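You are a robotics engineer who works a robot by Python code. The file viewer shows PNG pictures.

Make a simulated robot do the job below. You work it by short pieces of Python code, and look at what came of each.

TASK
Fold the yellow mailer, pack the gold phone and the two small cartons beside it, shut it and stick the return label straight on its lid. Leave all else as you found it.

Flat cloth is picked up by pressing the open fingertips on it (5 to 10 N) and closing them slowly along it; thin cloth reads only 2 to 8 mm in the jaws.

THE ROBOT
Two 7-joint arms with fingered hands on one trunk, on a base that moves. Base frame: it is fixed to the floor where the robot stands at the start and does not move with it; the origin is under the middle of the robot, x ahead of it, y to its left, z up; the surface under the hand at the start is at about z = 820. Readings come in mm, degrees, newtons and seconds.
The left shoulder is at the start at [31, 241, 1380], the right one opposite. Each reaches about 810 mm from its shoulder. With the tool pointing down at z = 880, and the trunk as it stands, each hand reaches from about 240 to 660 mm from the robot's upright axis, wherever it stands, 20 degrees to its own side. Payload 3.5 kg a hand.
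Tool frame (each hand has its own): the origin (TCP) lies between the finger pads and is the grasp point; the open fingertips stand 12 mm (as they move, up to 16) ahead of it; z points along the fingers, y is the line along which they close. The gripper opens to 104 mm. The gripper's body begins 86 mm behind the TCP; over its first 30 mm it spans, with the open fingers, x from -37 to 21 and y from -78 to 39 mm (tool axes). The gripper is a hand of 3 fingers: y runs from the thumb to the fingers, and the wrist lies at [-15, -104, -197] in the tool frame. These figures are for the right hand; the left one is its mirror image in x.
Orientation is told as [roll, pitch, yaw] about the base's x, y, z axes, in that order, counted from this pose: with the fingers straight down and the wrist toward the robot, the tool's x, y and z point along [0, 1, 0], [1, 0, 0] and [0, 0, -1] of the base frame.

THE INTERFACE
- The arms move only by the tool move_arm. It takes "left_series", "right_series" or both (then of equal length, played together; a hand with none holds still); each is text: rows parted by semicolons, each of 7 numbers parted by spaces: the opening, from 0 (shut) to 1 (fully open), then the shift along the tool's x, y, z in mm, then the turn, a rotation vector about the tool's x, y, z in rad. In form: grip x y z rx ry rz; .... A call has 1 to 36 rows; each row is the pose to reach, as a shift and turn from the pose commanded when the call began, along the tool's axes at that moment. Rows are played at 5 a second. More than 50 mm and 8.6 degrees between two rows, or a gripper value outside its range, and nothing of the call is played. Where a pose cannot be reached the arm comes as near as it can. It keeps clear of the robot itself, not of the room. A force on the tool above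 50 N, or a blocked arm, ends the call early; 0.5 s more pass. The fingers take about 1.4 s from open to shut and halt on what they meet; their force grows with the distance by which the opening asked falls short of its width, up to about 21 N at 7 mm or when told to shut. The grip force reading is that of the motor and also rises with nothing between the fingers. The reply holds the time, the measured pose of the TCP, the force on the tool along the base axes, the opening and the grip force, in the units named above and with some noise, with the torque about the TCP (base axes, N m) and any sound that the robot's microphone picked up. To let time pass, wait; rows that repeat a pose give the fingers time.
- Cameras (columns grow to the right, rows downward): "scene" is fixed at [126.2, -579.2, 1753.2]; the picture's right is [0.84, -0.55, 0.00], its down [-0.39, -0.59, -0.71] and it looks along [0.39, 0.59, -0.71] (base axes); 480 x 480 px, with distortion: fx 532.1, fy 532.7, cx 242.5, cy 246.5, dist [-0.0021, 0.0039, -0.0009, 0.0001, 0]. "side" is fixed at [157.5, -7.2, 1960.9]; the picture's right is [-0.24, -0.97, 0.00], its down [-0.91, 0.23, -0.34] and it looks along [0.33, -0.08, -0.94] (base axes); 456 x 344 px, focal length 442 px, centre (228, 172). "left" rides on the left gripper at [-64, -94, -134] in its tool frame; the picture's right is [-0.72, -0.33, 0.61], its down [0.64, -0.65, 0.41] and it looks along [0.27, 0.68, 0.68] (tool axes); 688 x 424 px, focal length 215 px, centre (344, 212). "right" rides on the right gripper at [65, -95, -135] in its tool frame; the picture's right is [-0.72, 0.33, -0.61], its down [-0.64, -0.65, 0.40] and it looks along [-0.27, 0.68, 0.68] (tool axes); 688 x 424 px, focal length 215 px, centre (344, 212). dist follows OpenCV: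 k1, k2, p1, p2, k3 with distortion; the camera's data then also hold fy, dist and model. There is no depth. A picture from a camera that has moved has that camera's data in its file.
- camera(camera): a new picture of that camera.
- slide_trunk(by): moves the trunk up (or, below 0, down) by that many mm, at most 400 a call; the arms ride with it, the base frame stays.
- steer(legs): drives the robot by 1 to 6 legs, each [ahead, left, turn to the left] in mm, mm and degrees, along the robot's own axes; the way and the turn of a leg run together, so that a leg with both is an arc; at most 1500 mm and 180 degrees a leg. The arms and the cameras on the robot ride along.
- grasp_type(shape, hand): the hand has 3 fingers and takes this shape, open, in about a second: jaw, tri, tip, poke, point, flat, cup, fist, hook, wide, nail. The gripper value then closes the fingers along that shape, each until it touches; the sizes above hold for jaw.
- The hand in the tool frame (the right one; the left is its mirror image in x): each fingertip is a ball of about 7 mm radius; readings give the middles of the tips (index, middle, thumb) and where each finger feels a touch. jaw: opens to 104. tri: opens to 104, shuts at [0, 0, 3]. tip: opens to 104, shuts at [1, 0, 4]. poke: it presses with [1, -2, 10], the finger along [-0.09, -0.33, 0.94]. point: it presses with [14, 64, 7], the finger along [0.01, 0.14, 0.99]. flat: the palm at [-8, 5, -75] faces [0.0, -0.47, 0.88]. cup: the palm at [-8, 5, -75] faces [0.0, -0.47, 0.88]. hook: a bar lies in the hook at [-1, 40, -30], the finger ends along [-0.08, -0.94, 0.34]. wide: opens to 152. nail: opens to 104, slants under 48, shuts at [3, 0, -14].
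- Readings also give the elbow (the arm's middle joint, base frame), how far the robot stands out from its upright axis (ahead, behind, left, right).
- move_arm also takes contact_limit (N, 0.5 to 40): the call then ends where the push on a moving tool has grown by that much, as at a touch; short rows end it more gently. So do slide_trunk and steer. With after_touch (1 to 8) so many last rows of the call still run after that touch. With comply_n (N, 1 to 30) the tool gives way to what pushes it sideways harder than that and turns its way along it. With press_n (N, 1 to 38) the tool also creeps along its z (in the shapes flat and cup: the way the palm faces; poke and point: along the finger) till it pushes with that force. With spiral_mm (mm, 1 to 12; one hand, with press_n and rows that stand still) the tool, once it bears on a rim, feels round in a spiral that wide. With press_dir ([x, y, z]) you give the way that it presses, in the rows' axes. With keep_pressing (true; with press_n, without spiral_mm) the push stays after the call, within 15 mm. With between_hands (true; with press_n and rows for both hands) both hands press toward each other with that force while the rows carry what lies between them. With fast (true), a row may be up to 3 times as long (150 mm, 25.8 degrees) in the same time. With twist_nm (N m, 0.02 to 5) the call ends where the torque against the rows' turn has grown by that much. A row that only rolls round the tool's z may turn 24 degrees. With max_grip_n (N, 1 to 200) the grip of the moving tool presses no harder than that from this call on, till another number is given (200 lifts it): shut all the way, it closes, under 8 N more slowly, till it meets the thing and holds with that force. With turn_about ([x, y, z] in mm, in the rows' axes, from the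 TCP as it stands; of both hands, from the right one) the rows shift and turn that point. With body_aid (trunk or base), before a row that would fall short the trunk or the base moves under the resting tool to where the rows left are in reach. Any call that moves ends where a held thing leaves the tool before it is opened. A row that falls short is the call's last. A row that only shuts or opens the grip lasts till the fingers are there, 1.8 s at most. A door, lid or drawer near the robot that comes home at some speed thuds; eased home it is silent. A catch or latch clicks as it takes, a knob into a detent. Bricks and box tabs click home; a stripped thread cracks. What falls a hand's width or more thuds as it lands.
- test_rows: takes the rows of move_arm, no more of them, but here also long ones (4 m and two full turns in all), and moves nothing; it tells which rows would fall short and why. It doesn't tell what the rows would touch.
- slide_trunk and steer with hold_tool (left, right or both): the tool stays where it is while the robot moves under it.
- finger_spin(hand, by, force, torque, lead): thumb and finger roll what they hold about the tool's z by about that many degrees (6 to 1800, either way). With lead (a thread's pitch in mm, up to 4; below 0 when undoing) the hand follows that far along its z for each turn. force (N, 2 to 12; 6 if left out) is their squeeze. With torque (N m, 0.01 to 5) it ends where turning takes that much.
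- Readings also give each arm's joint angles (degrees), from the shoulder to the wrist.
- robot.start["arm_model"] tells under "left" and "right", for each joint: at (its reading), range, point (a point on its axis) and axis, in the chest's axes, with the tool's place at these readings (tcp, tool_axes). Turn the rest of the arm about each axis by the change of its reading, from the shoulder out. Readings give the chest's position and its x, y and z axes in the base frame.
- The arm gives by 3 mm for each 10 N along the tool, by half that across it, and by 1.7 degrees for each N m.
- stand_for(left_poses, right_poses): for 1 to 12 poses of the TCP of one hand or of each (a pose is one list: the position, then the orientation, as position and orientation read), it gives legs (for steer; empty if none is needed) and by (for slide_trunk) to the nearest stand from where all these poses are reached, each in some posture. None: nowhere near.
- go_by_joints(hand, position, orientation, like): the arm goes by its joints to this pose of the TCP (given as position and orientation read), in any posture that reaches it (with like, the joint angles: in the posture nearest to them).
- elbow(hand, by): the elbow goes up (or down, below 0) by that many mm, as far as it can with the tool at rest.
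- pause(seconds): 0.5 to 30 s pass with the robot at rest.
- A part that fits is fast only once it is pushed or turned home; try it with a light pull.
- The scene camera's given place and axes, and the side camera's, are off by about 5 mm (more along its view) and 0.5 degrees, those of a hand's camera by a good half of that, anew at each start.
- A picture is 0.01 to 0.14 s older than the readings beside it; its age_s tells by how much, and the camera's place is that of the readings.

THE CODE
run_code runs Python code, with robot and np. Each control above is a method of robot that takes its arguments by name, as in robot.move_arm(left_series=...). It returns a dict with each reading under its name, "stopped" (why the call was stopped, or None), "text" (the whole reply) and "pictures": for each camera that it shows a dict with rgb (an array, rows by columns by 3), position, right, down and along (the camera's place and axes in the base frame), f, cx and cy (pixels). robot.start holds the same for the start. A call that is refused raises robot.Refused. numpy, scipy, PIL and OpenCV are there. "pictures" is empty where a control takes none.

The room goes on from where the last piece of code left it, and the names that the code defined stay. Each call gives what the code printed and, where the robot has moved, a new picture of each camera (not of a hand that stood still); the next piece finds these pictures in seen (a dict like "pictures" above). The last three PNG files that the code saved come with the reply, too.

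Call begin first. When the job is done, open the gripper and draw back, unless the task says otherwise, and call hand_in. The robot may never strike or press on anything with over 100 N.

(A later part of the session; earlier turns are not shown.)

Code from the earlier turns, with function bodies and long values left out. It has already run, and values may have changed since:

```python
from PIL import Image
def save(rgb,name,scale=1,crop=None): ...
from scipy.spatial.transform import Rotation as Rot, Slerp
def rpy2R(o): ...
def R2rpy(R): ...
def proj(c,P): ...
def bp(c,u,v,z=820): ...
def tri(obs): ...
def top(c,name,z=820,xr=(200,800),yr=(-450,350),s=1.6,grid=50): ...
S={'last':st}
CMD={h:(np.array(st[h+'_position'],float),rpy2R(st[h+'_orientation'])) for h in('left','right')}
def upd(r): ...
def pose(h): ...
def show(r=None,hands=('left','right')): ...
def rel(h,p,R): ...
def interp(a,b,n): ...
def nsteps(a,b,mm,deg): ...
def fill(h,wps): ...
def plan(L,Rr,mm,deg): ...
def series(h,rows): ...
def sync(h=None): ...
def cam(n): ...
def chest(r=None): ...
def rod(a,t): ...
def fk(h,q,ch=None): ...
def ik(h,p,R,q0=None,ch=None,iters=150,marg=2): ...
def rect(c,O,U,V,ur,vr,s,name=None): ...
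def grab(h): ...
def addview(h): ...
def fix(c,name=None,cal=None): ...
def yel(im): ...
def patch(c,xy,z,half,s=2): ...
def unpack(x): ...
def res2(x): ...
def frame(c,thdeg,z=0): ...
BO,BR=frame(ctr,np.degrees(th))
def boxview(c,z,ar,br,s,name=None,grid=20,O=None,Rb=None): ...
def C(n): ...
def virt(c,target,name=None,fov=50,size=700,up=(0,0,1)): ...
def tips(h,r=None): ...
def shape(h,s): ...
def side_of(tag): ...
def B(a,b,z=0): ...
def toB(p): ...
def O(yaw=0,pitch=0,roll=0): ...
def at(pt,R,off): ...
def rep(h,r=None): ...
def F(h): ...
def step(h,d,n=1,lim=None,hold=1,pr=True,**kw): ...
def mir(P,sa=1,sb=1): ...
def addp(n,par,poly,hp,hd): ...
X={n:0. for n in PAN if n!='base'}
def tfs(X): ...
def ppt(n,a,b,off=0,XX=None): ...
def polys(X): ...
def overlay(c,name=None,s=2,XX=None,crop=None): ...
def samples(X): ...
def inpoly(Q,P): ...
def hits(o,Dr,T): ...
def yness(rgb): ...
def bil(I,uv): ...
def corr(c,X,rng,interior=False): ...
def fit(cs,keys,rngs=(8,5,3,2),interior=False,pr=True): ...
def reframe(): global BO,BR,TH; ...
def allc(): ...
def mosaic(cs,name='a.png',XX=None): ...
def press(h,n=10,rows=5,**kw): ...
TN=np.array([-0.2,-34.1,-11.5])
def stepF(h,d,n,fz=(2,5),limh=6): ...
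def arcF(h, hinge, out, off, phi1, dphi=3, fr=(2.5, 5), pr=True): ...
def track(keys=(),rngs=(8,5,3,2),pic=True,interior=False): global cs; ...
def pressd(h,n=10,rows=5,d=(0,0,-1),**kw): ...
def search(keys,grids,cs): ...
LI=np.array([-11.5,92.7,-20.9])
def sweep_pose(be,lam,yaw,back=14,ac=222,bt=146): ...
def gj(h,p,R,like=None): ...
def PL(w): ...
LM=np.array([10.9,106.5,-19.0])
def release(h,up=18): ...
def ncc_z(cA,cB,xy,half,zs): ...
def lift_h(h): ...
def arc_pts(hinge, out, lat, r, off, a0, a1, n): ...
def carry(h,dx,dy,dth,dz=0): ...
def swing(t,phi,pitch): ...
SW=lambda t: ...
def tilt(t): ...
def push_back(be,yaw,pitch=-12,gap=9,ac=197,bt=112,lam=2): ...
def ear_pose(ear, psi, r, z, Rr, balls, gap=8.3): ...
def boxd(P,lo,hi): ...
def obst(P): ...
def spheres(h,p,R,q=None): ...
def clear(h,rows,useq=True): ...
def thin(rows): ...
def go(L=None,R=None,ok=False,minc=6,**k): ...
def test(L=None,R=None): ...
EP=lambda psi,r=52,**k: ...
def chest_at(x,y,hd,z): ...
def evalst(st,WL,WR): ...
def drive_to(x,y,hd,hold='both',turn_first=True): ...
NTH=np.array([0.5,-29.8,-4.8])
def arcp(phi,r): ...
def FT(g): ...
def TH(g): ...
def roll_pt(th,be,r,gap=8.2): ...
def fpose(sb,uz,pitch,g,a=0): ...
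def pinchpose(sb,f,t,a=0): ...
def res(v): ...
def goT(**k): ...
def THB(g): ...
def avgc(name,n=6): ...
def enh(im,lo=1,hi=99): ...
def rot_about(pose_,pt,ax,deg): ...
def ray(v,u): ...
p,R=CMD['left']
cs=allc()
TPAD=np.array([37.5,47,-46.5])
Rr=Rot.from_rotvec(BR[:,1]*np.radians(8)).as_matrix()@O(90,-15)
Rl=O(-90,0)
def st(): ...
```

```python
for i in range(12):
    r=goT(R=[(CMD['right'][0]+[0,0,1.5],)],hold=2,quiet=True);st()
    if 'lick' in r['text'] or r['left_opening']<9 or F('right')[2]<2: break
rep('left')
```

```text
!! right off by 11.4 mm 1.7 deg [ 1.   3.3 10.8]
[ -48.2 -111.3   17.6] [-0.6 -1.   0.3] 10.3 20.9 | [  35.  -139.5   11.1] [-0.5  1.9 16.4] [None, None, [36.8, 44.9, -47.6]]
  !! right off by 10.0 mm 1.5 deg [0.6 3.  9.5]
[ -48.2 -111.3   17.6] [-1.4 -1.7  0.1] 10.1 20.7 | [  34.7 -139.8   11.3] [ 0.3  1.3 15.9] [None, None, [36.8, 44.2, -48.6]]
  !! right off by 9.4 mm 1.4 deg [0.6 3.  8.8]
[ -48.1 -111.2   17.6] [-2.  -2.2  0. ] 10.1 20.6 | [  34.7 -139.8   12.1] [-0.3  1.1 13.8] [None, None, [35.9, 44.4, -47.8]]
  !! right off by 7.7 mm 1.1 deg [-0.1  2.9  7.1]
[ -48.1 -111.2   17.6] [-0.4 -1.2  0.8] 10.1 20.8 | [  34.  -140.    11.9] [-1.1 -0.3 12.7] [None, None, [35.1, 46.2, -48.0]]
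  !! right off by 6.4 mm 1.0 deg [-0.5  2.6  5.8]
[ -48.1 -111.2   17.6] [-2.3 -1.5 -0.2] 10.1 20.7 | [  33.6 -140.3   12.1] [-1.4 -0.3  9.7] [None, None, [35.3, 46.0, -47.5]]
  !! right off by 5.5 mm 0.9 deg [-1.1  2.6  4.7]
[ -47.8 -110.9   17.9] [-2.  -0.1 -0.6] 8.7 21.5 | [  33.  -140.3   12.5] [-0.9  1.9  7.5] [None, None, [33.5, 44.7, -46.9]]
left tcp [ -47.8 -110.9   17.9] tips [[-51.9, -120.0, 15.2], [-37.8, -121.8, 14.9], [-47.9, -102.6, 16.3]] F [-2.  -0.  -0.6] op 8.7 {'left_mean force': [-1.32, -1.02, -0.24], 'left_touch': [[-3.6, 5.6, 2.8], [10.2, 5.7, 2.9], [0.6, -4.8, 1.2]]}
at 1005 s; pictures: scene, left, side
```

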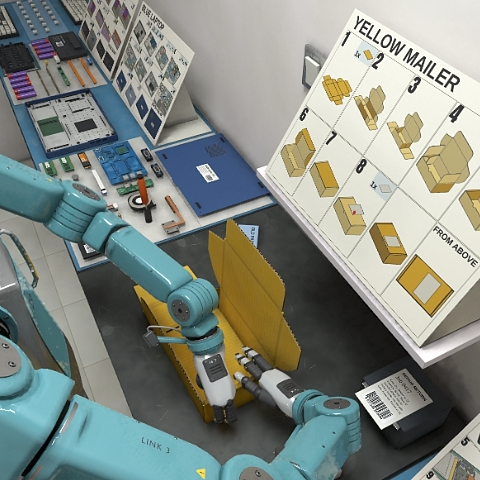

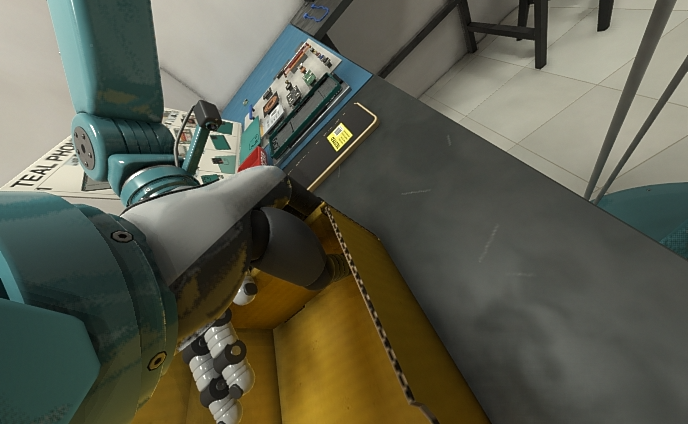

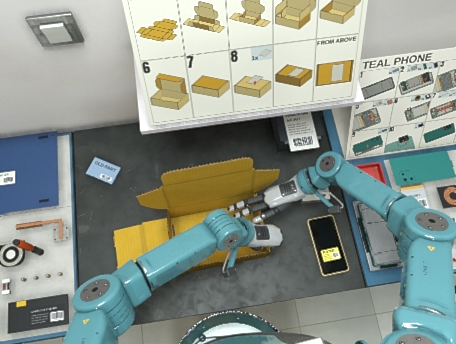

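```python
for i in range(3):
    r=goT(R=[(CMD['right'][0]+[0,0,1.5],)],hold=2,quiet=True);st()
r=goT(L=[(None,)],hold=3,quiet=True,max_grip_n=8);st()
for i in range(14):
    r=goT(R=[(CMD['right'][0]+[0,0,-2.5]+BR@[0,-0.4,0],)],hold=2,quiet=True);st()
    if 'lick' in r['text'] or F('right')[2]>34 or r['stopped']: break
Image.fromarray(np.hstack([virt(avgc('left',3),B(40,-105,20),fov=28)['rgb'],virt(avgc('right',3),B(-20,-110,70),fov=30)['rgb']])).save('b.png')
```

```text
!! right off by 4.5 mm 0.9 deg [-1.2  2.5  3.5]
[ -47.8 -111.    17.9] [-0.7 -0.5 -0.4] 8.7 21.6 | [  32.9 -140.4   12.8] [0.4 0.6 5.5] [None, None, [34.8, 44.4, -46.3]]
[ -48.7 -113.1   19.6] [-0.   0.4 -0.2] 8.7 21.2 | [  33.7 -143.4   13.4] [-0.3 -0.6  2.7] [None, None, [33.2, 46.1, -46.5]]
  !! right off by 3.1 mm 0.4 deg [-0.8  1.4  2.6]
[ -48.8 -113.1   19.6] [-0.   0.2  0.5] 8.7 21.0 | [  33.3 -141.5   14.9] [-0.3 -0.2  1. ] [None, None, [32.8, 46.5, -46.1]]
  !! left off by 3.3 mm 0.2 deg [-3.1  1.1  0.8]
[ -49.1 -112.6   19.8] [1.3 0.2 0.2] 9.5 7.6 | [  33.2 -141.5   14.7] [-2.  -0.2  1.4] [None, None, [32.7, 45.9, -47.0]]
  !! right off by 4.2 mm 0.5 deg [-1.4  1.4  3.6]
[ -49.2 -112.7   19.8] [ 2.  -0.1  0.5] 9.5 7.9 | [  32.7 -141.9   13.4] [-1.1  0.7  3.6] [None, None, [32.4, 45.7, -46.9]]
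  !! right off by 5.5 mm 0.7 deg [-0.6  1.3  5.3]
[ -49.2 -112.6   19.8] [ 1.1 -0.7 -0.7] 9.4 8.6 | [  33.5 -142.4   12.6] [-0.9  0.6  7.6] [None, None, [32.7, 47.3, -47.0]]
  !! right off by 7.6 mm 1.0 deg [-0.1  0.9  7.5]
[ -49.2 -111.6   19.3] [ 2.3 -0.9 -0.4] 8.2 8.2 | [  34.  -143.2   12.3] [-1.   1.1 11.6] [None, None, [33.4, 47.2, -48.7]]
  !! right off by 9.3 mm 1.4 deg [-0.6  3.1  8.7]
  ** heard: click, click
  >> ['heard: click, click']
[ -49.2 -111.5   19.4] [ 2.7 -0.2  0. ] 8.2 8.3 | [  33.4 -141.4   11. ] [-0.6  2.6 14.5] [None, None, [34.0, 45.5, -47.3]]
at 1013 s; pictures: scene, side, b.png
```

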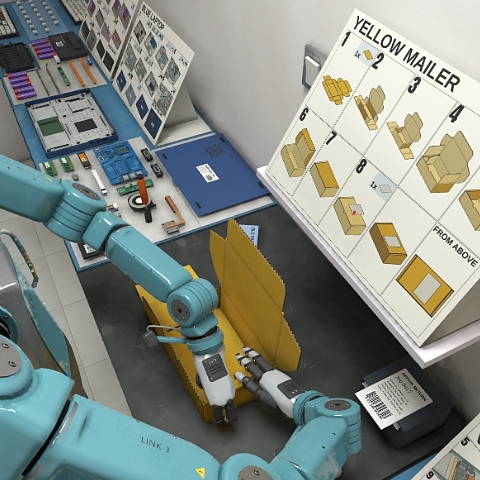

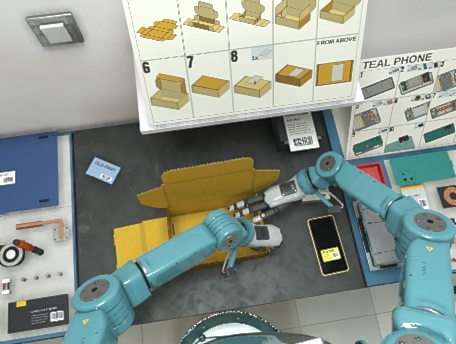

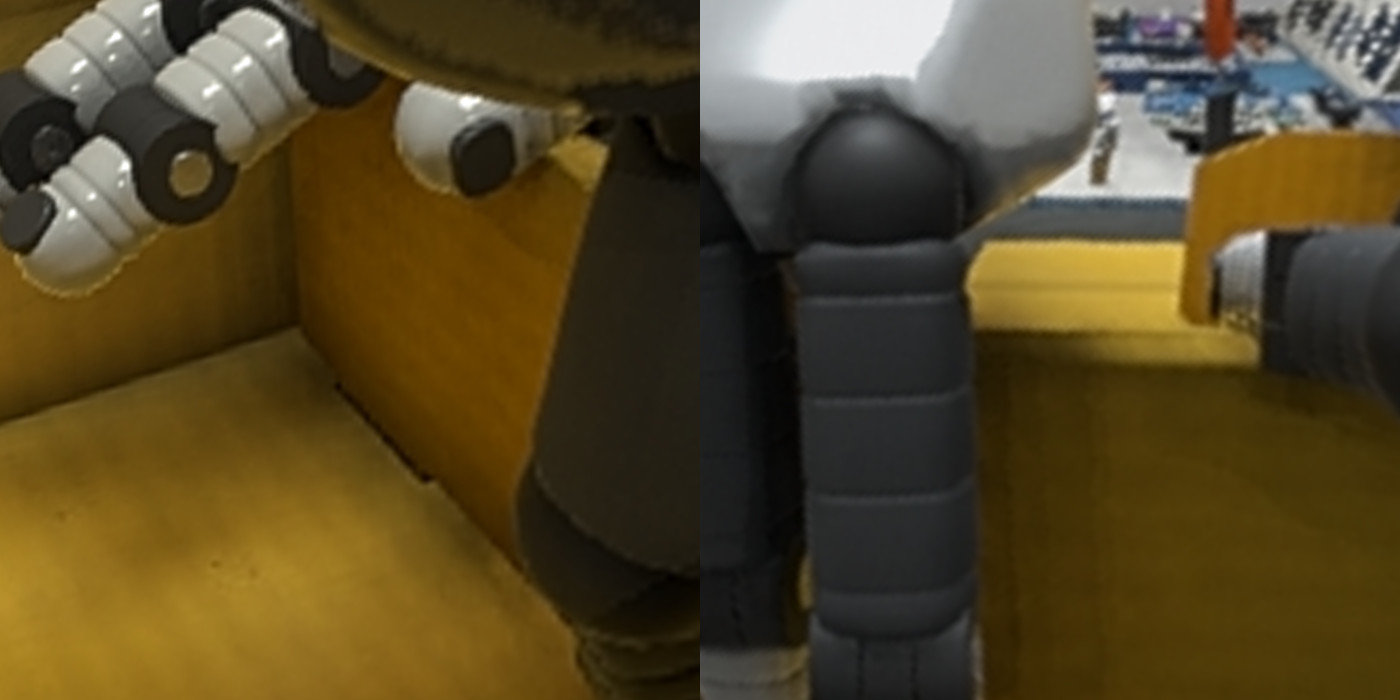

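```python
for i in range(8):
    r=goT(R=[(CMD['right'][0]+[0,0,-2.5]+BR@[0,-0.5,0],)],hold=1,quiet=True)
    if F('right')[2]>29 or r['stopped']: break
st()
r=upd(robot.pause(seconds=30));st()
r=goT(L=[(None,None,0.3)],hold=4,quiet=True,max_grip_n=200);st()
goT(R=[(CMD['right'][0]+[0,0,40],)],mm=5,hold=2,quiet=True);st()
r=upd(robot.pause(seconds=3));print(r['text'].split('\n')[-1])
rep('left')
Image.fromarray(np.hstack([virt(avgc('left',3),B(40,-105,20),fov=28)['rgb'],virt(avgc('right',3),B(0,-110,70),fov=30)['rgb']])).save('b.png')
```

```text
!! right off by 10.6 mm 1.5 deg [-0.   3.  10.1]
  !! right off by 12.8 mm 1.7 deg [ 0.1  3.3 12.3]
  !! right off by 14.2 mm 2.1 deg [ 0.3  4.3 13.5]
  !! right off by 16.2 mm 2.4 deg [ 1.8  6.1 14.9]
  !! right off by 19.1 mm 2.6 deg [ 0.8  5.4 18.3]
[ -49.6 -111.5   19.3] [ 3.4 -1.7 -0.1] 8.4 7.4 | [  34.7 -141.5    8.1] [-1.5  3.8 30.8] [None, None, [35.4, 46.9, -49.1]]
[ -49.5 -112.2   18.8] [ 1.9 -1.2  0. ] 8.0 7.7 | [  34.7 -141.5    8.3] [-1.8  4.1 30.7] [None, None, [35.0, 47.2, -48.3]]
  !! left off by 3.9 mm 0.3 deg [-3.3  1.9  1.1]
[ -49.4 -111.8   20.1] [-0.6  0.2  1.2] 31.1 0.0 | [  34.5 -141.6    8.3] [-2.1  2.1 30.4] [None, None, [35.4, 46.8, -49.1]]
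[ -47.5 -112.    20.1] [-0.2  0.1  0.5] 31.1 0.1 | [  32.5 -147.4   31.7] [ 0.4  0.7 -0.4] None
chest axes: [[0.9985, -0.0003, -0.0555], [0.0003, 1.0, 0.0], [0.0555, 0.0, 0.9985]]
left tcp [ -47.6 -112.1   19.8] tips [[-53.6, -133.9, 15.7], [-36.3, -135.5, 16.9], [-47.4, -88.9, 16.9]] F [ 0.5 -0.3 -0.6] op 31.1 {'left_mean force': [0.12, -0.02, 0.13]}
at 1055 s; pictures: scene, right, left, side, b.png
```

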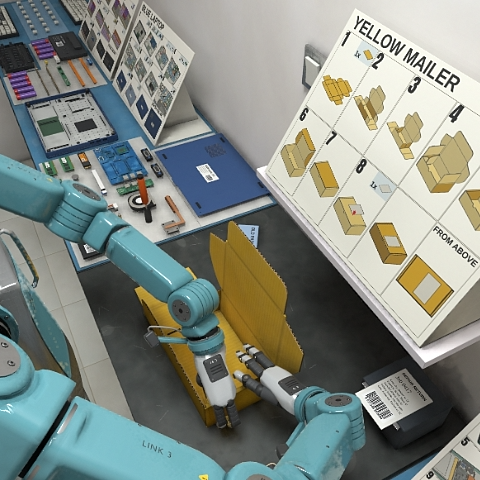

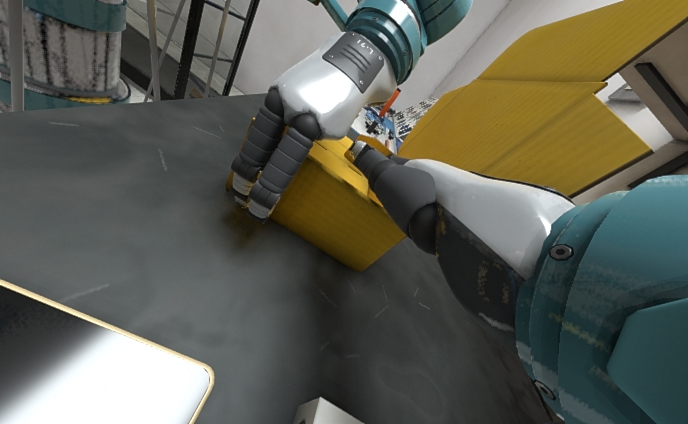

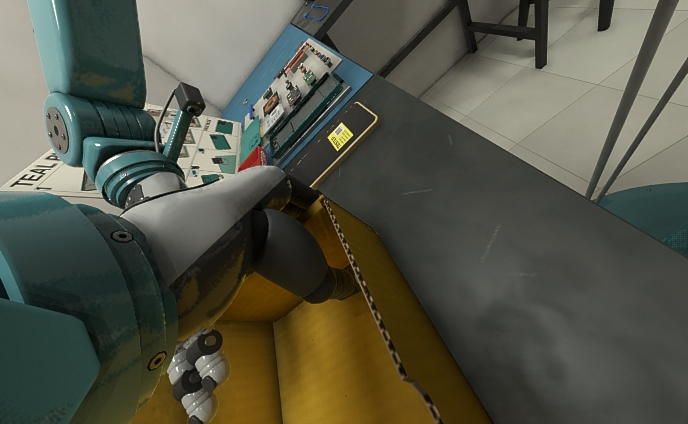

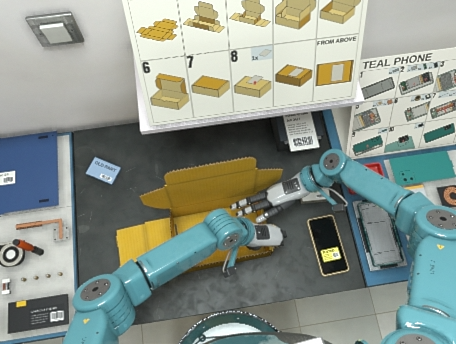

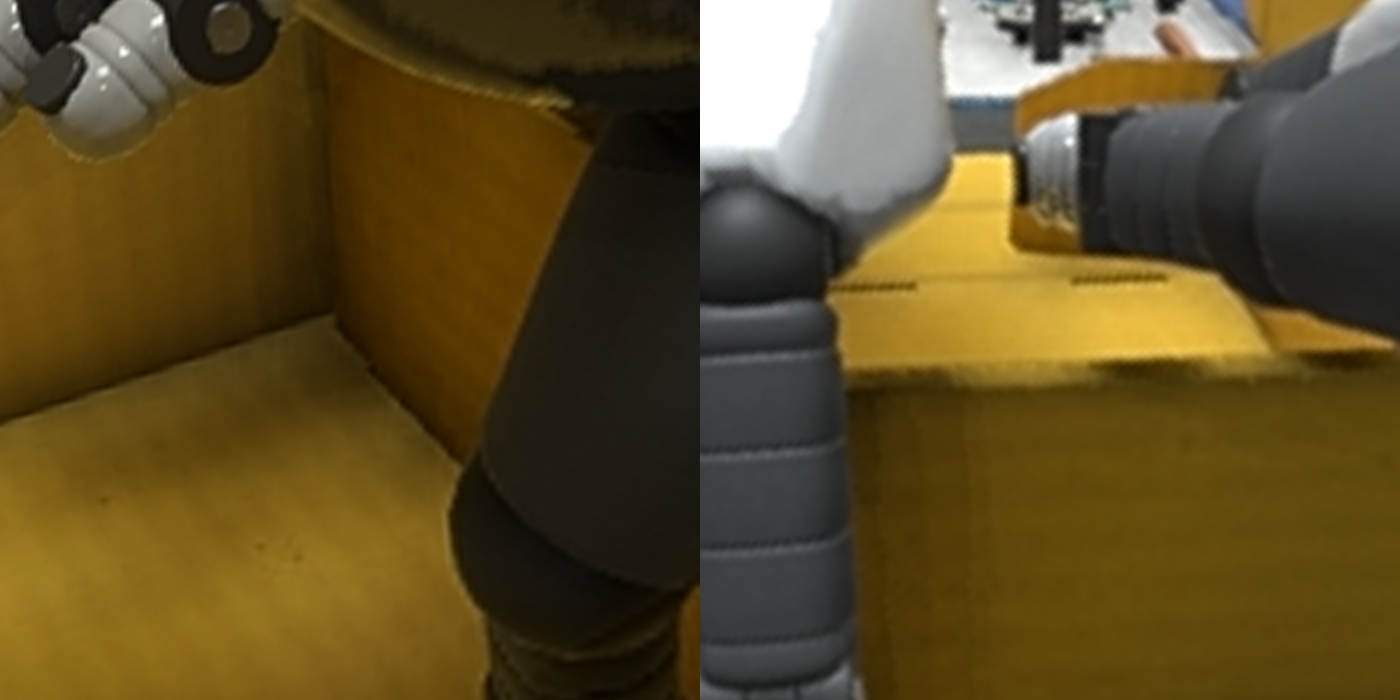

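```python
go(L=[(CMD['left'][0]+[0,0,100],),(B(-60,60,140),O(-80,5))],R=[(CMD['right'][0]+[0,0,40],),(B(5,-170,130),O(88,-5))],quiet=True)
shape('right','jaw');sync('right')
X.update(stripR=90,inR=90,sideR=90)
track(['back','front','lid','eBL'],(8,5,3,2),pic=False);reframe()
go(R=[(B(0,-35,125),O(85,0),0.75),(B(0,-35,15),O(85,0),0.75)],L=[(B(-70,190,130),O(-65,15))],quiet=True,hold=1);press('right',16,8)
shape('left','flat');sync('left')
track(['back','front','lid','eBL'],(4,3,2));reframe()
ps=list(np.arange(-10,112,7))+[116]
wF=[ear_pose('eFL',psi,58,30,O(-np.interp(psi,[0,114],[58,80]),15),[LM,LI]) for psi in ps]
test(L=[(wF[0][0]+[0,0,55],wF[0][1])]+wF[::4]+[wF[-1]])
```

```text
fit {'x': 395.6, 'y': -53.8, 'th': -2.9, 'back': 87.5, 'front': 90.0, 'lid': -1.8, 'eBL': 81.3} [235, 238, 116, 137] med 0.37
right tcp [ -1.  -33.9  14.1] tips [[-4.1, 12.5, 10.6], [13.8, 10.3, 11.0], [-4.4, -80.6, 10.1]] F [-3.6 -4.9 18.6] op 77.9 {'right_mean force': [-2.01, -1.86, 14.81], 'right_touch': [None, [-9.9, 44.8, 11.4], [4.1, -53.6, 11.5]]}
fit {'x': 395.4, 'y': -53.6, 'th': -3.0, 'back': 87.1, 'front': 92.7, 'lid': -1.4, 'eBL': 86.0} [226, 227, 160, 130] med 0.37
left clearance (75.6, 'table', 'palm', 4)
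['every row is in reach']
at 1065 s; pictures: scene, right, left, side, a.png
```

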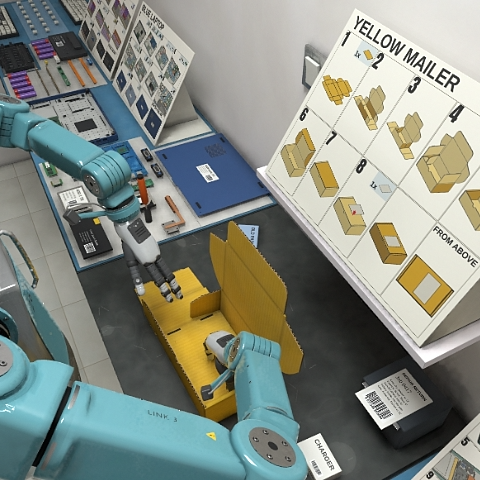

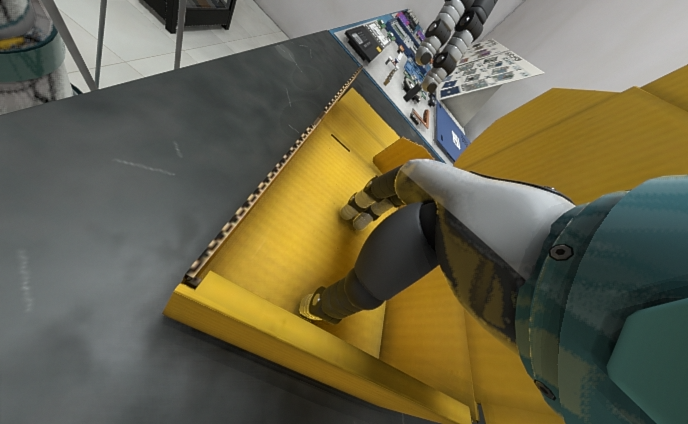

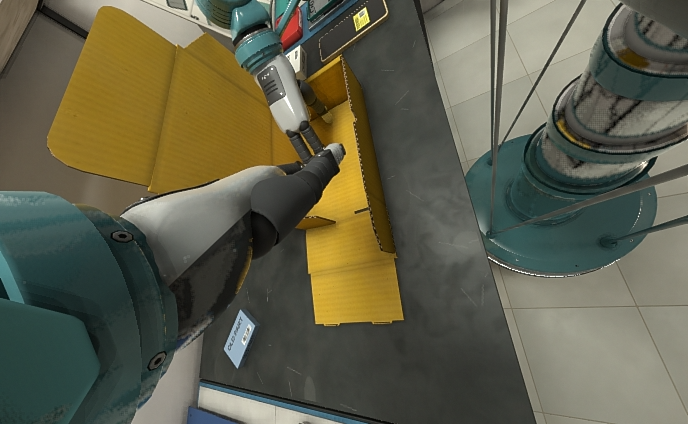

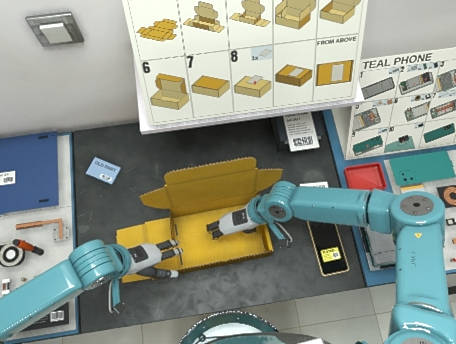

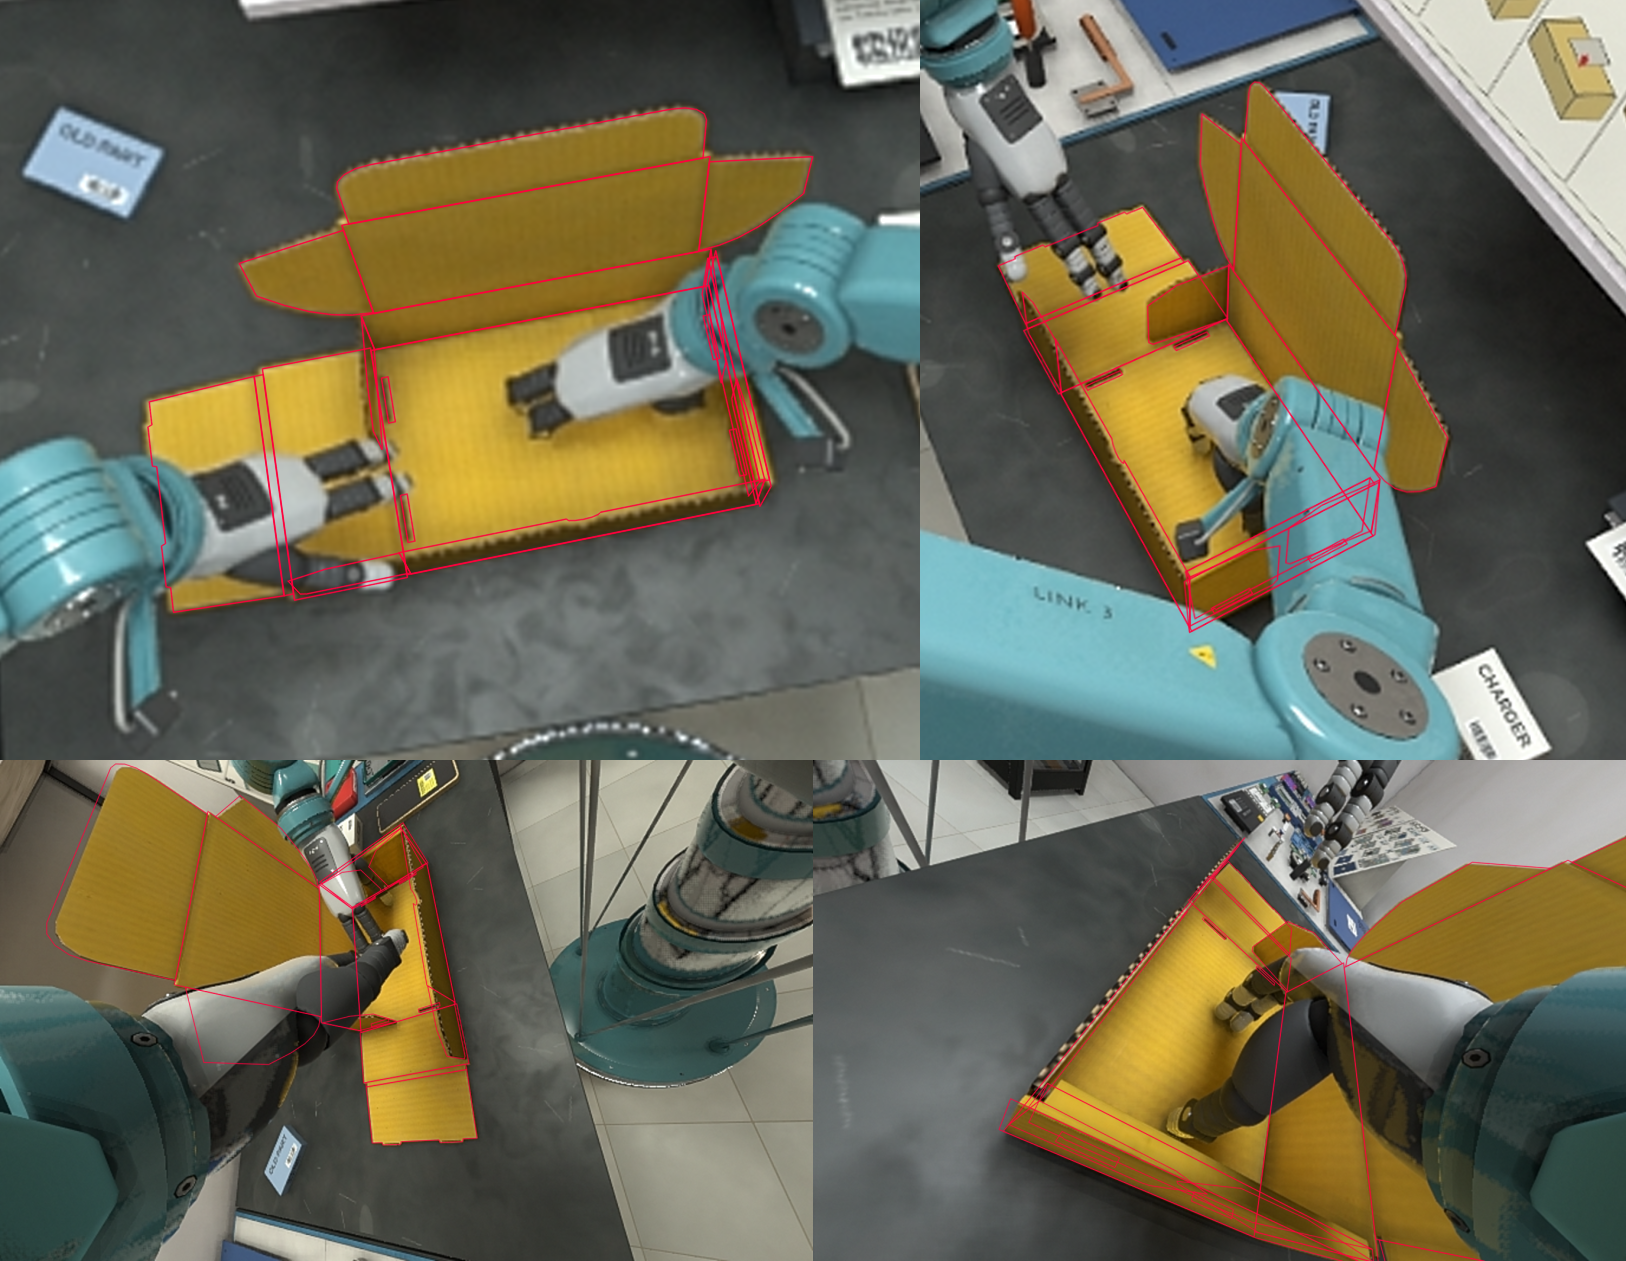

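```python
X['sideR']=88
go(L=[(wF[0][0]+[0,0,60],wF[0][1]),wF[0]],quiet=True,hold=1);rep('left')
for i in range(1,len(wF),3):
    go(L=wF[i:i+3],quiet=True,hold=1);print(ps[min(i+2,len(ps)-1)],F('left'),S['last'].get('left_touch'))
X['eFL']=116
cs=allc();fit(cs,['front','eFL'],(8,5,3,2));mosaic(cs)
```

```text
left tcp [-157.6  253.3   41.7] tips [[-114.2, 162.8, 39.9], [-91.3, 167.6, 32.7], [-155.8, 175.7, 72.3]] F [0.2 0.3 0.8] op 0.1 {}
11 [-0.9  0.1 -0.4] [None, [14.2, 113.6, -17.7], None]
32 [-0.9  1.2 -0.7] [None, [15.2, 113.6, -19.5], None]
53 [-1.4  0.   1.5] [None, [15.1, 113.6, -18.5], None]
  !! left off by 3.3 mm 0.2 deg [0.3 0.6 3.2]
74 [ 0.1  0.6 -0.4] [None, [6.8, 112.8, -16.8], None]
95 [ 0.4  0.6 -0.1] [None, [5.5, 114.4, -19.3], None]
116 [1.1 1.  0.3] [[-16.1, 103.8, -25.3], None, None]
fit {'front': 89.2, 'eFL': 123.4} [236, 211, 113, 107] med 0.44
at 1076 s; pictures: scene, right, left, side, a.png
```

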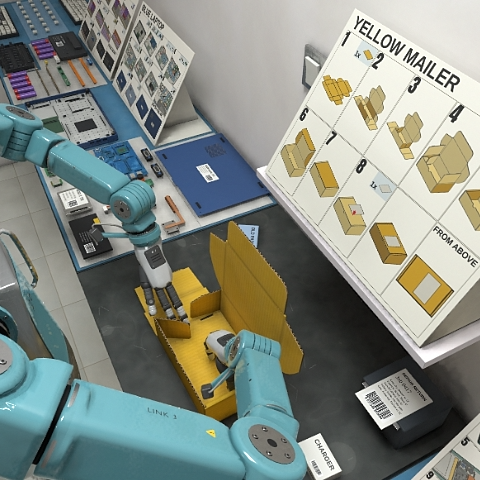

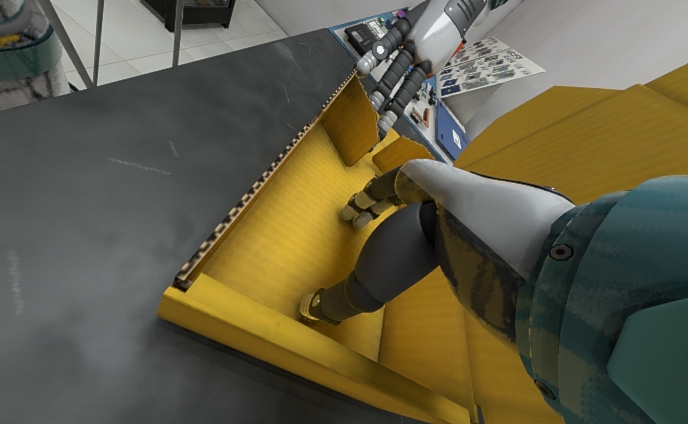

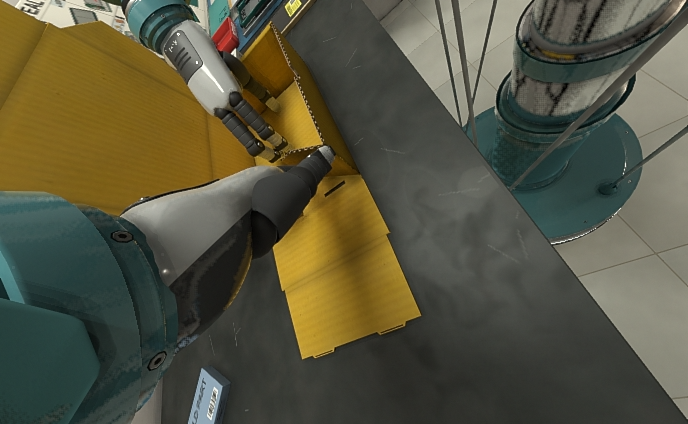

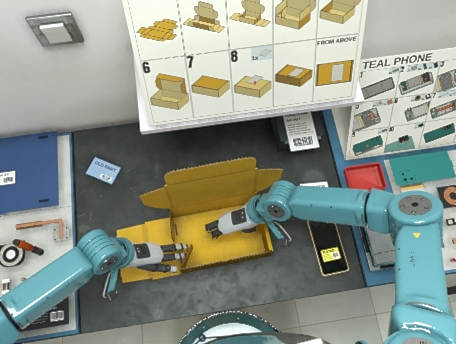

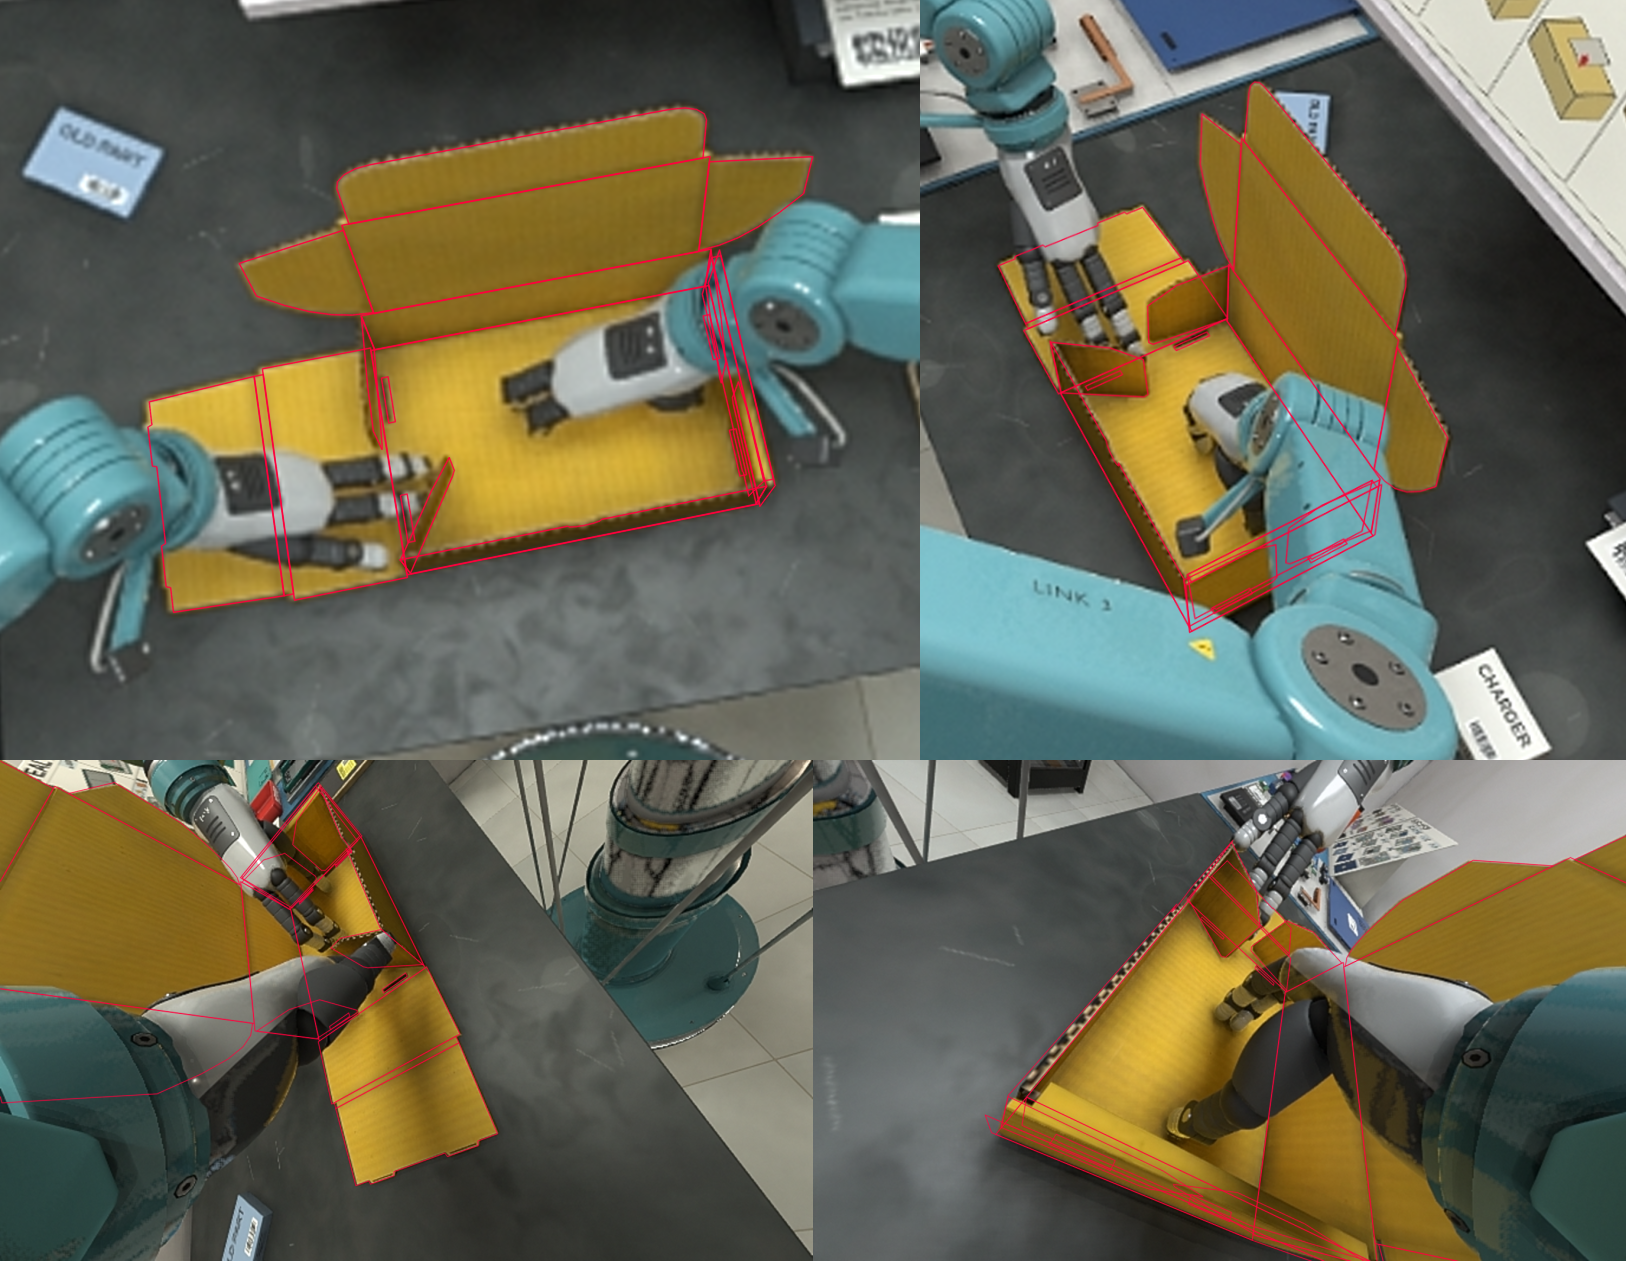

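```python
upd(robot.pause(seconds=6))
p,R=CMD['left']
go(L=[(p+BR@[8,25,0],),(p+BR@[20,60,15],),(B(-25,255,80),O(-115,-9))],quiet=True,hold=1)
shape('left','nail');sync('left')
X['eFL']=88;X['sideR']=90
cs=allc();fit(cs,['front','eFL','back','lid'],(6,4,3,2))
Rn=O(-115,-9);TNL=TN*[-1,1,1];NTL=NTH*[-1,1,1]
test(L=[(at(B(-10,275,50),Rn,TNL),Rn,0.5),(at(B(-10,275,8),Rn,TNL),Rn,0.5),(at(B(-10,180,130),Rn,TNL),Rn,0.5)])
go(L=[(at(B(-10,274,50),Rn,TNL),Rn,0.5)],quiet=True,hold=4);rep('left')
go(L=[(at(B(-10,274,13),Rn,TNL),Rn,0.5)],quiet=True,mm=10,hold=2);rep('left')
r=step('left',[0,0,-1],12,lim=3.5)
rep('left')
cs=allc();d={c['name']:c for c in cs}
virt(d['left'],B(-10,266,3),'b.png',fov=40);mosaic(cs)
```

```text
fit {'front': 89.8, 'eFL': 96.8, 'back': 87.0, 'lid': -1.3} [238, 224, 35, 115] med 0.41
left clearance (47.6, 'table', 'palm', 2)
['every row is in reach']
left tcp [-27.3 242.6  42.6] tips [[-40.5, 215.0, 58.8], [-14.2, 248.8, 89.0], [-12.7, 273.8, 49.4]] F [0. 0. 0.] op 52.6 {'left_mean force': [0.26, -0.3, 0.09]}
left tcp [-26.2 241.5   7.6] tips [[-39.4, 213.8, 23.8], [-13.1, 247.6, 54.0], [-11.5, 272.7, 14.4]] F [0.2 0.6 0. ] op 52.6 {'left_mean force': [-0.07, 0.13, -0.46]}
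 cmd [-25.2 241.9   6. ] meas [-24.6 243.1   6.9] F [-0.5  0.4 -0.2] []
 cmd [-25.2 241.9   5. ] meas [-25.7 242.1   4.9] F [ 0.6 -0.9  0.2] []
 cmd [-25.2 241.9   4. ] meas [-27.5 242.9   2.7] F [ 0.5  1.  -0.9] []
 cmd [-25.2 241.9   3. ] meas [-27.  242.2   3.3] F [-0.1 -0.3 -0.5] []
 cmd [-25.2 241.9   2. ] meas [-27.3 242.3   0.8] F [ 0.8  0.  -0.3] []
 cmd [-25.2 241.9   1. ] meas [-25.3 242.1   1.4] F [ 0.5 -1.6  1.2] []
 cmd [-25.2 241.9  -0. ] meas [-26.1 242.    0.6] F [0.4 0.1 2.5] [[None, None, [3.6, -29.0, -3.4]]]
 cmd [-25.2 241.9  -1. ] meas [-26.4 241.8   0.7] F [-1.2  0.2  3.4] [[None, None, [2.3, -28.2, -3.0]]]
left tcp [-26.4 241.8   0.7] tips [[-39.6, 214.1, 16.8], [-13.4, 247.8, 47.2], [-11.4, 274.0, 6.9]] F [-1.2  0.2  3.4] op 51.8 {'left_touch': [None, None, [2.3, -28.2, -3.0]]}
at 1094 s; pictures: scene, left, side, b.png, a.png
```

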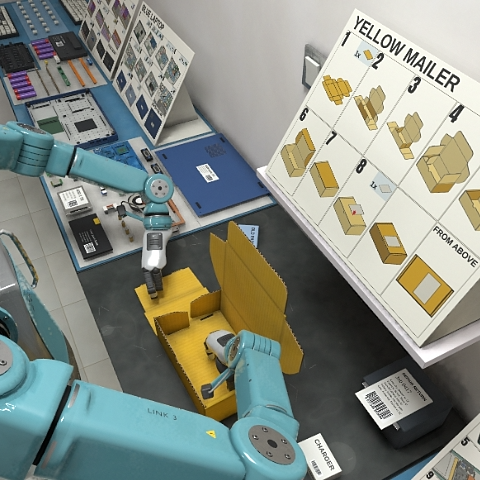

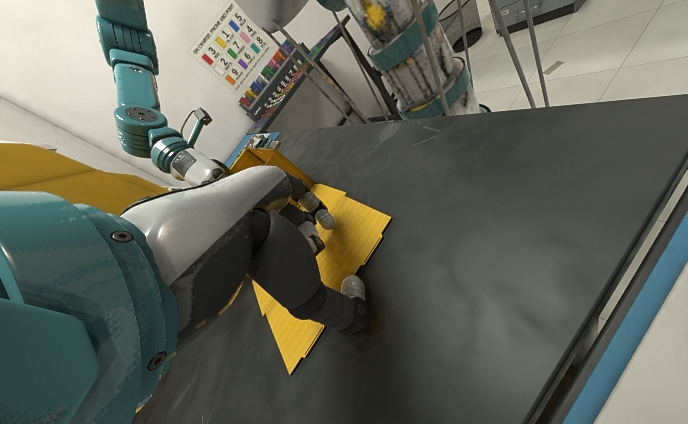

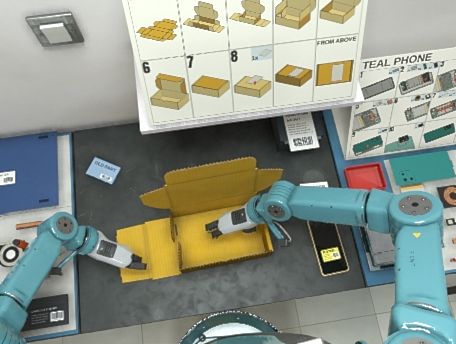

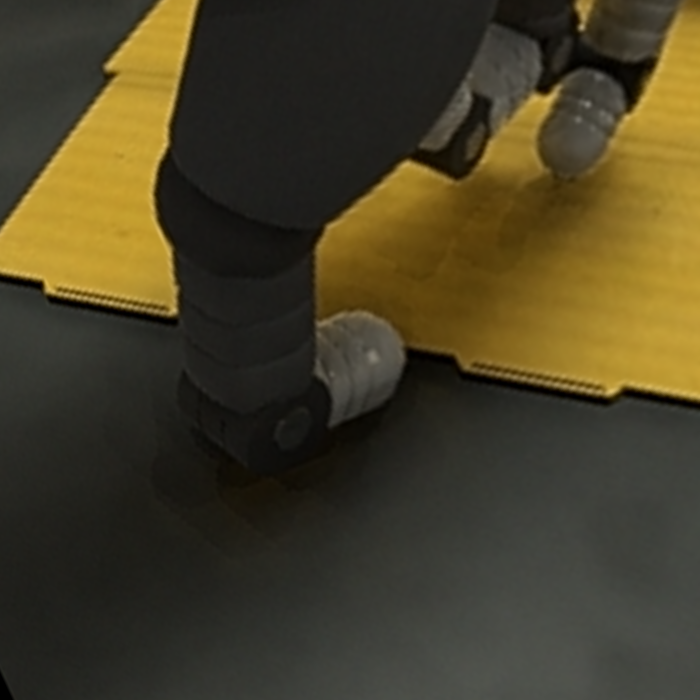

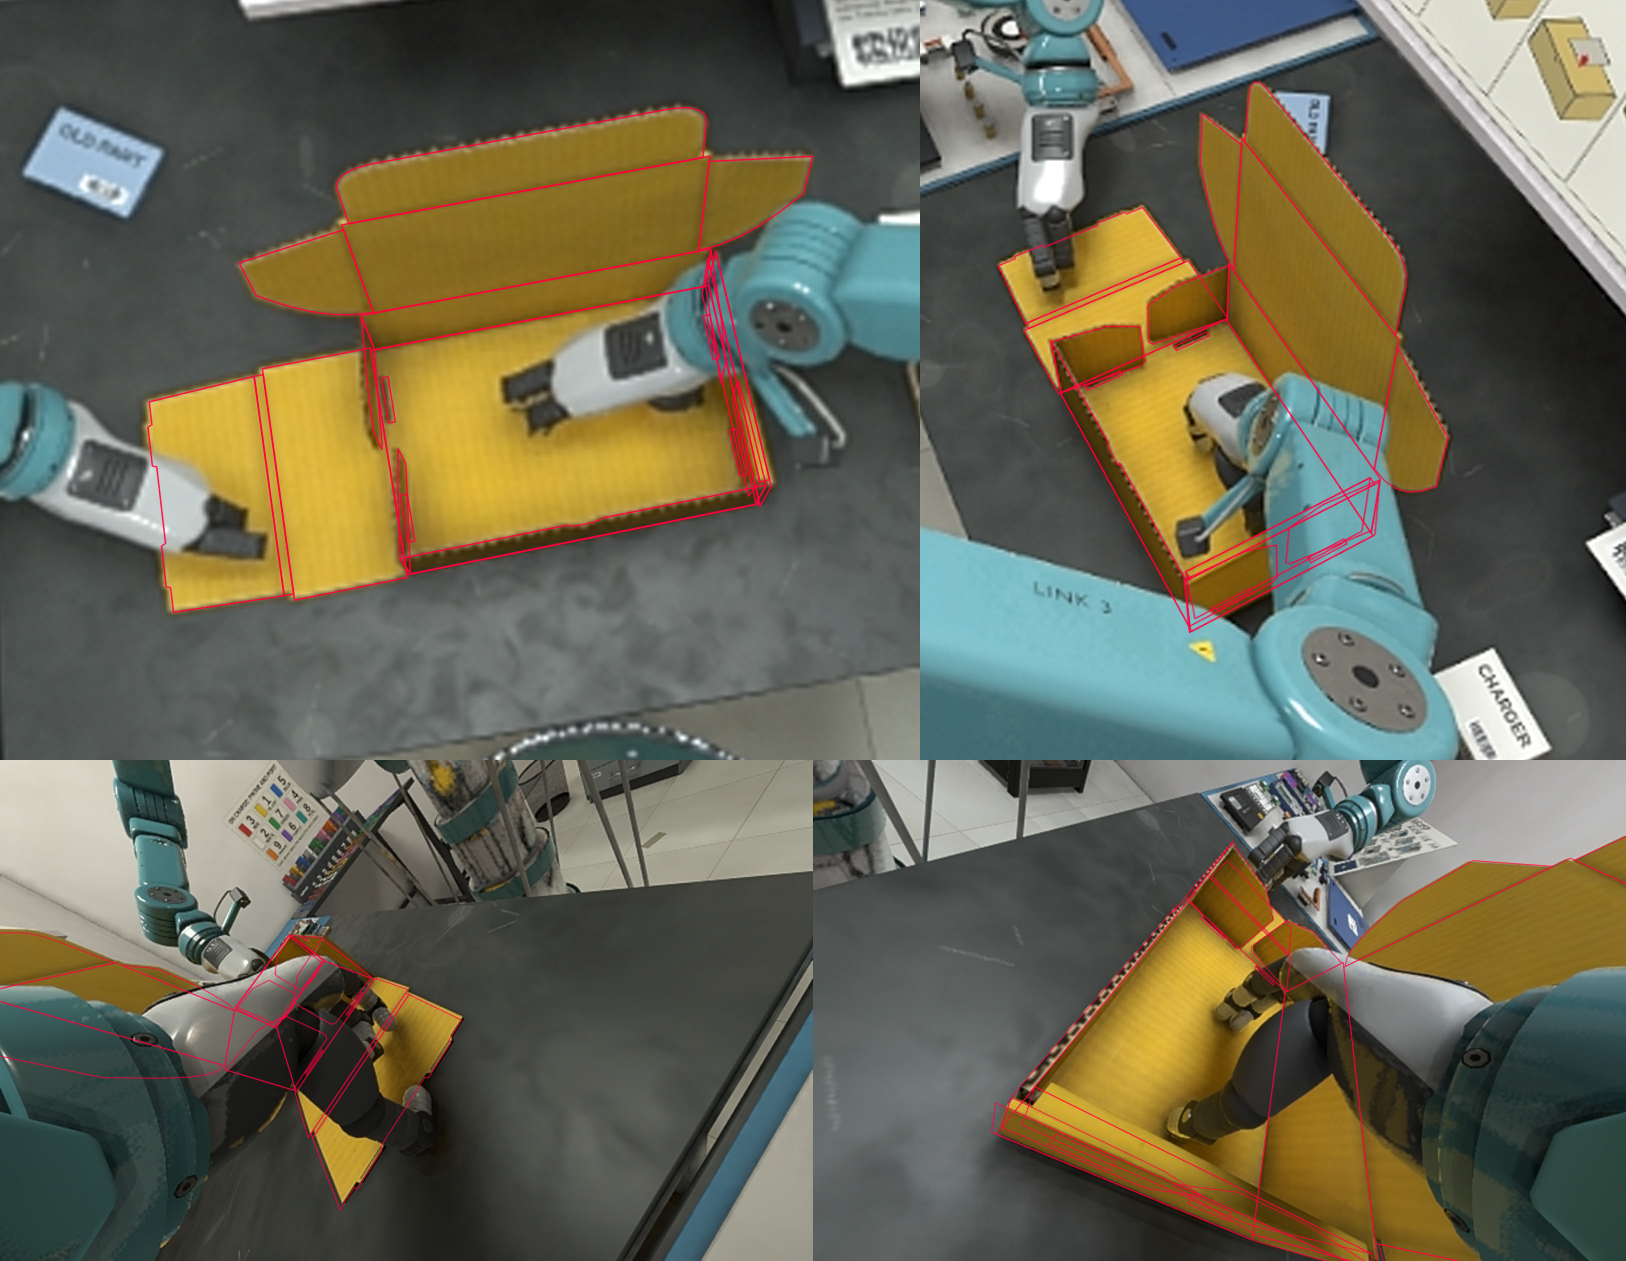

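```python
import io,contextlib
buf=io.StringIO()
with contextlib.redirect_stdout(buf):
    stepF('left',[0,-1],18,fz=(3,5),limh=5.5)
    step('left',[0,-0.7,0])
print(buf.getvalue()[-700:]);rep('left')
arcF('left',B(0,114.5-1.5,1),BR[:,1],NTL,9,dphi=1.2,fr=(2.8,4.8))
rep('left')
cs=allc();d={c['name']:c for c in cs};virt(d['left'],B(-10,262,15),'b.png',fov=50)
```

```text
1.8  5.9] [[None, None, [3.0, -30.0, -2.4]]]
 cmd [-25.2 236.9   0.5] meas [-25.8 238.3   1.8] F [0.4 0.3 4.8] [[None, None, [2.1, -29.8, -3.5]]]
 cmd [-25.2 235.9   0.5] meas [-25.1 236.1   0.4] F [-0.1  3.   4.9] [[None, None, [1.7, -30.0, -3.5]]]
 cmd [-25.2 234.9   0.5] meas [-24.8 235.6   0.4] F [1.5 3.1 4.2] [[None, None, [2.4, -29.5, -4.4]]]
 cmd [-25.2 233.9   0.5] meas [-25.  236.1   1.5] F [2.4 3.4 5.1] [[None, None, [1.5, -29.8, -3.5]]]
  !! left off by 3.1 mm 0.4 deg [0.3 3.  0.6]
 cmd [-25.2 232.9   1. ] meas [-25.  235.9   1.6] F [2.9 6.1 5.2] [[None, None, [1.1, -30.1, -3.3]]]
 cmd [-25.2 232.2   1. ] meas [-24.1 234.8   0.7] F [2.3 5.9 4.7] [[None, None, [0.2, -31.0, -3.2]]]

left tcp [-24.1 234.8   0.7] tips [[-37.3, 207.0, 16.7], [-11.3, 240.7, 47.2], [-11.3, 268.2, 7.9]] F [2.3 5.9 4.7] op 51.8 {'left_touch': [None, None, [0.2, -31.0, -3.2]]}
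  phi 0 rad 146.8 Fr 5.9 Ft 4.7 [None, None, [0.2, -31.0, -3.2]]
  phi 1 rad 147.5 Fr 4.3 Ft 0.1 [None, None, [0.5, -30.1, -2.4]]
  phi 2 rad 147.5 Fr 5.0 Ft -0.3 [None, None, [1.2, -29.9, -3.4]]
  phi 4 rad 148.2 Fr 6.0 Ft -0.3 [None, None, [1.2, -29.3, -3.9]]
  phi 5 rad 148.9 Fr 3.2 Ft -0.4 [None, None, [1.4, -29.7, -3.9]]
  phi 6 rad 148.9 Fr 3.0 Ft 0.5 [None, None, [1.3, -29.8, -4.1]]
  phi 7 rad 148.9 Fr 3.7 Ft -0.4 [None, None, [0.5, -30.4, -2.8]]
  phi 8 rad 148.9 Fr 2.5 Ft -0.4 [None, None, [-0.2, -30.3, -3.9]]
left tcp [-26.4 233.4  25.3] tips [[-39.4, 205.7, 41.5], [-13.3, 239.7, 71.7], [-13.2, 265.8, 31.5]] F [-0.1  4.   0.2] op 51.1 {'left_touch': [None, None, [0.9, -29.7, -4.0]]}
at 1105 s; pictures: scene, left, side, b.png
```

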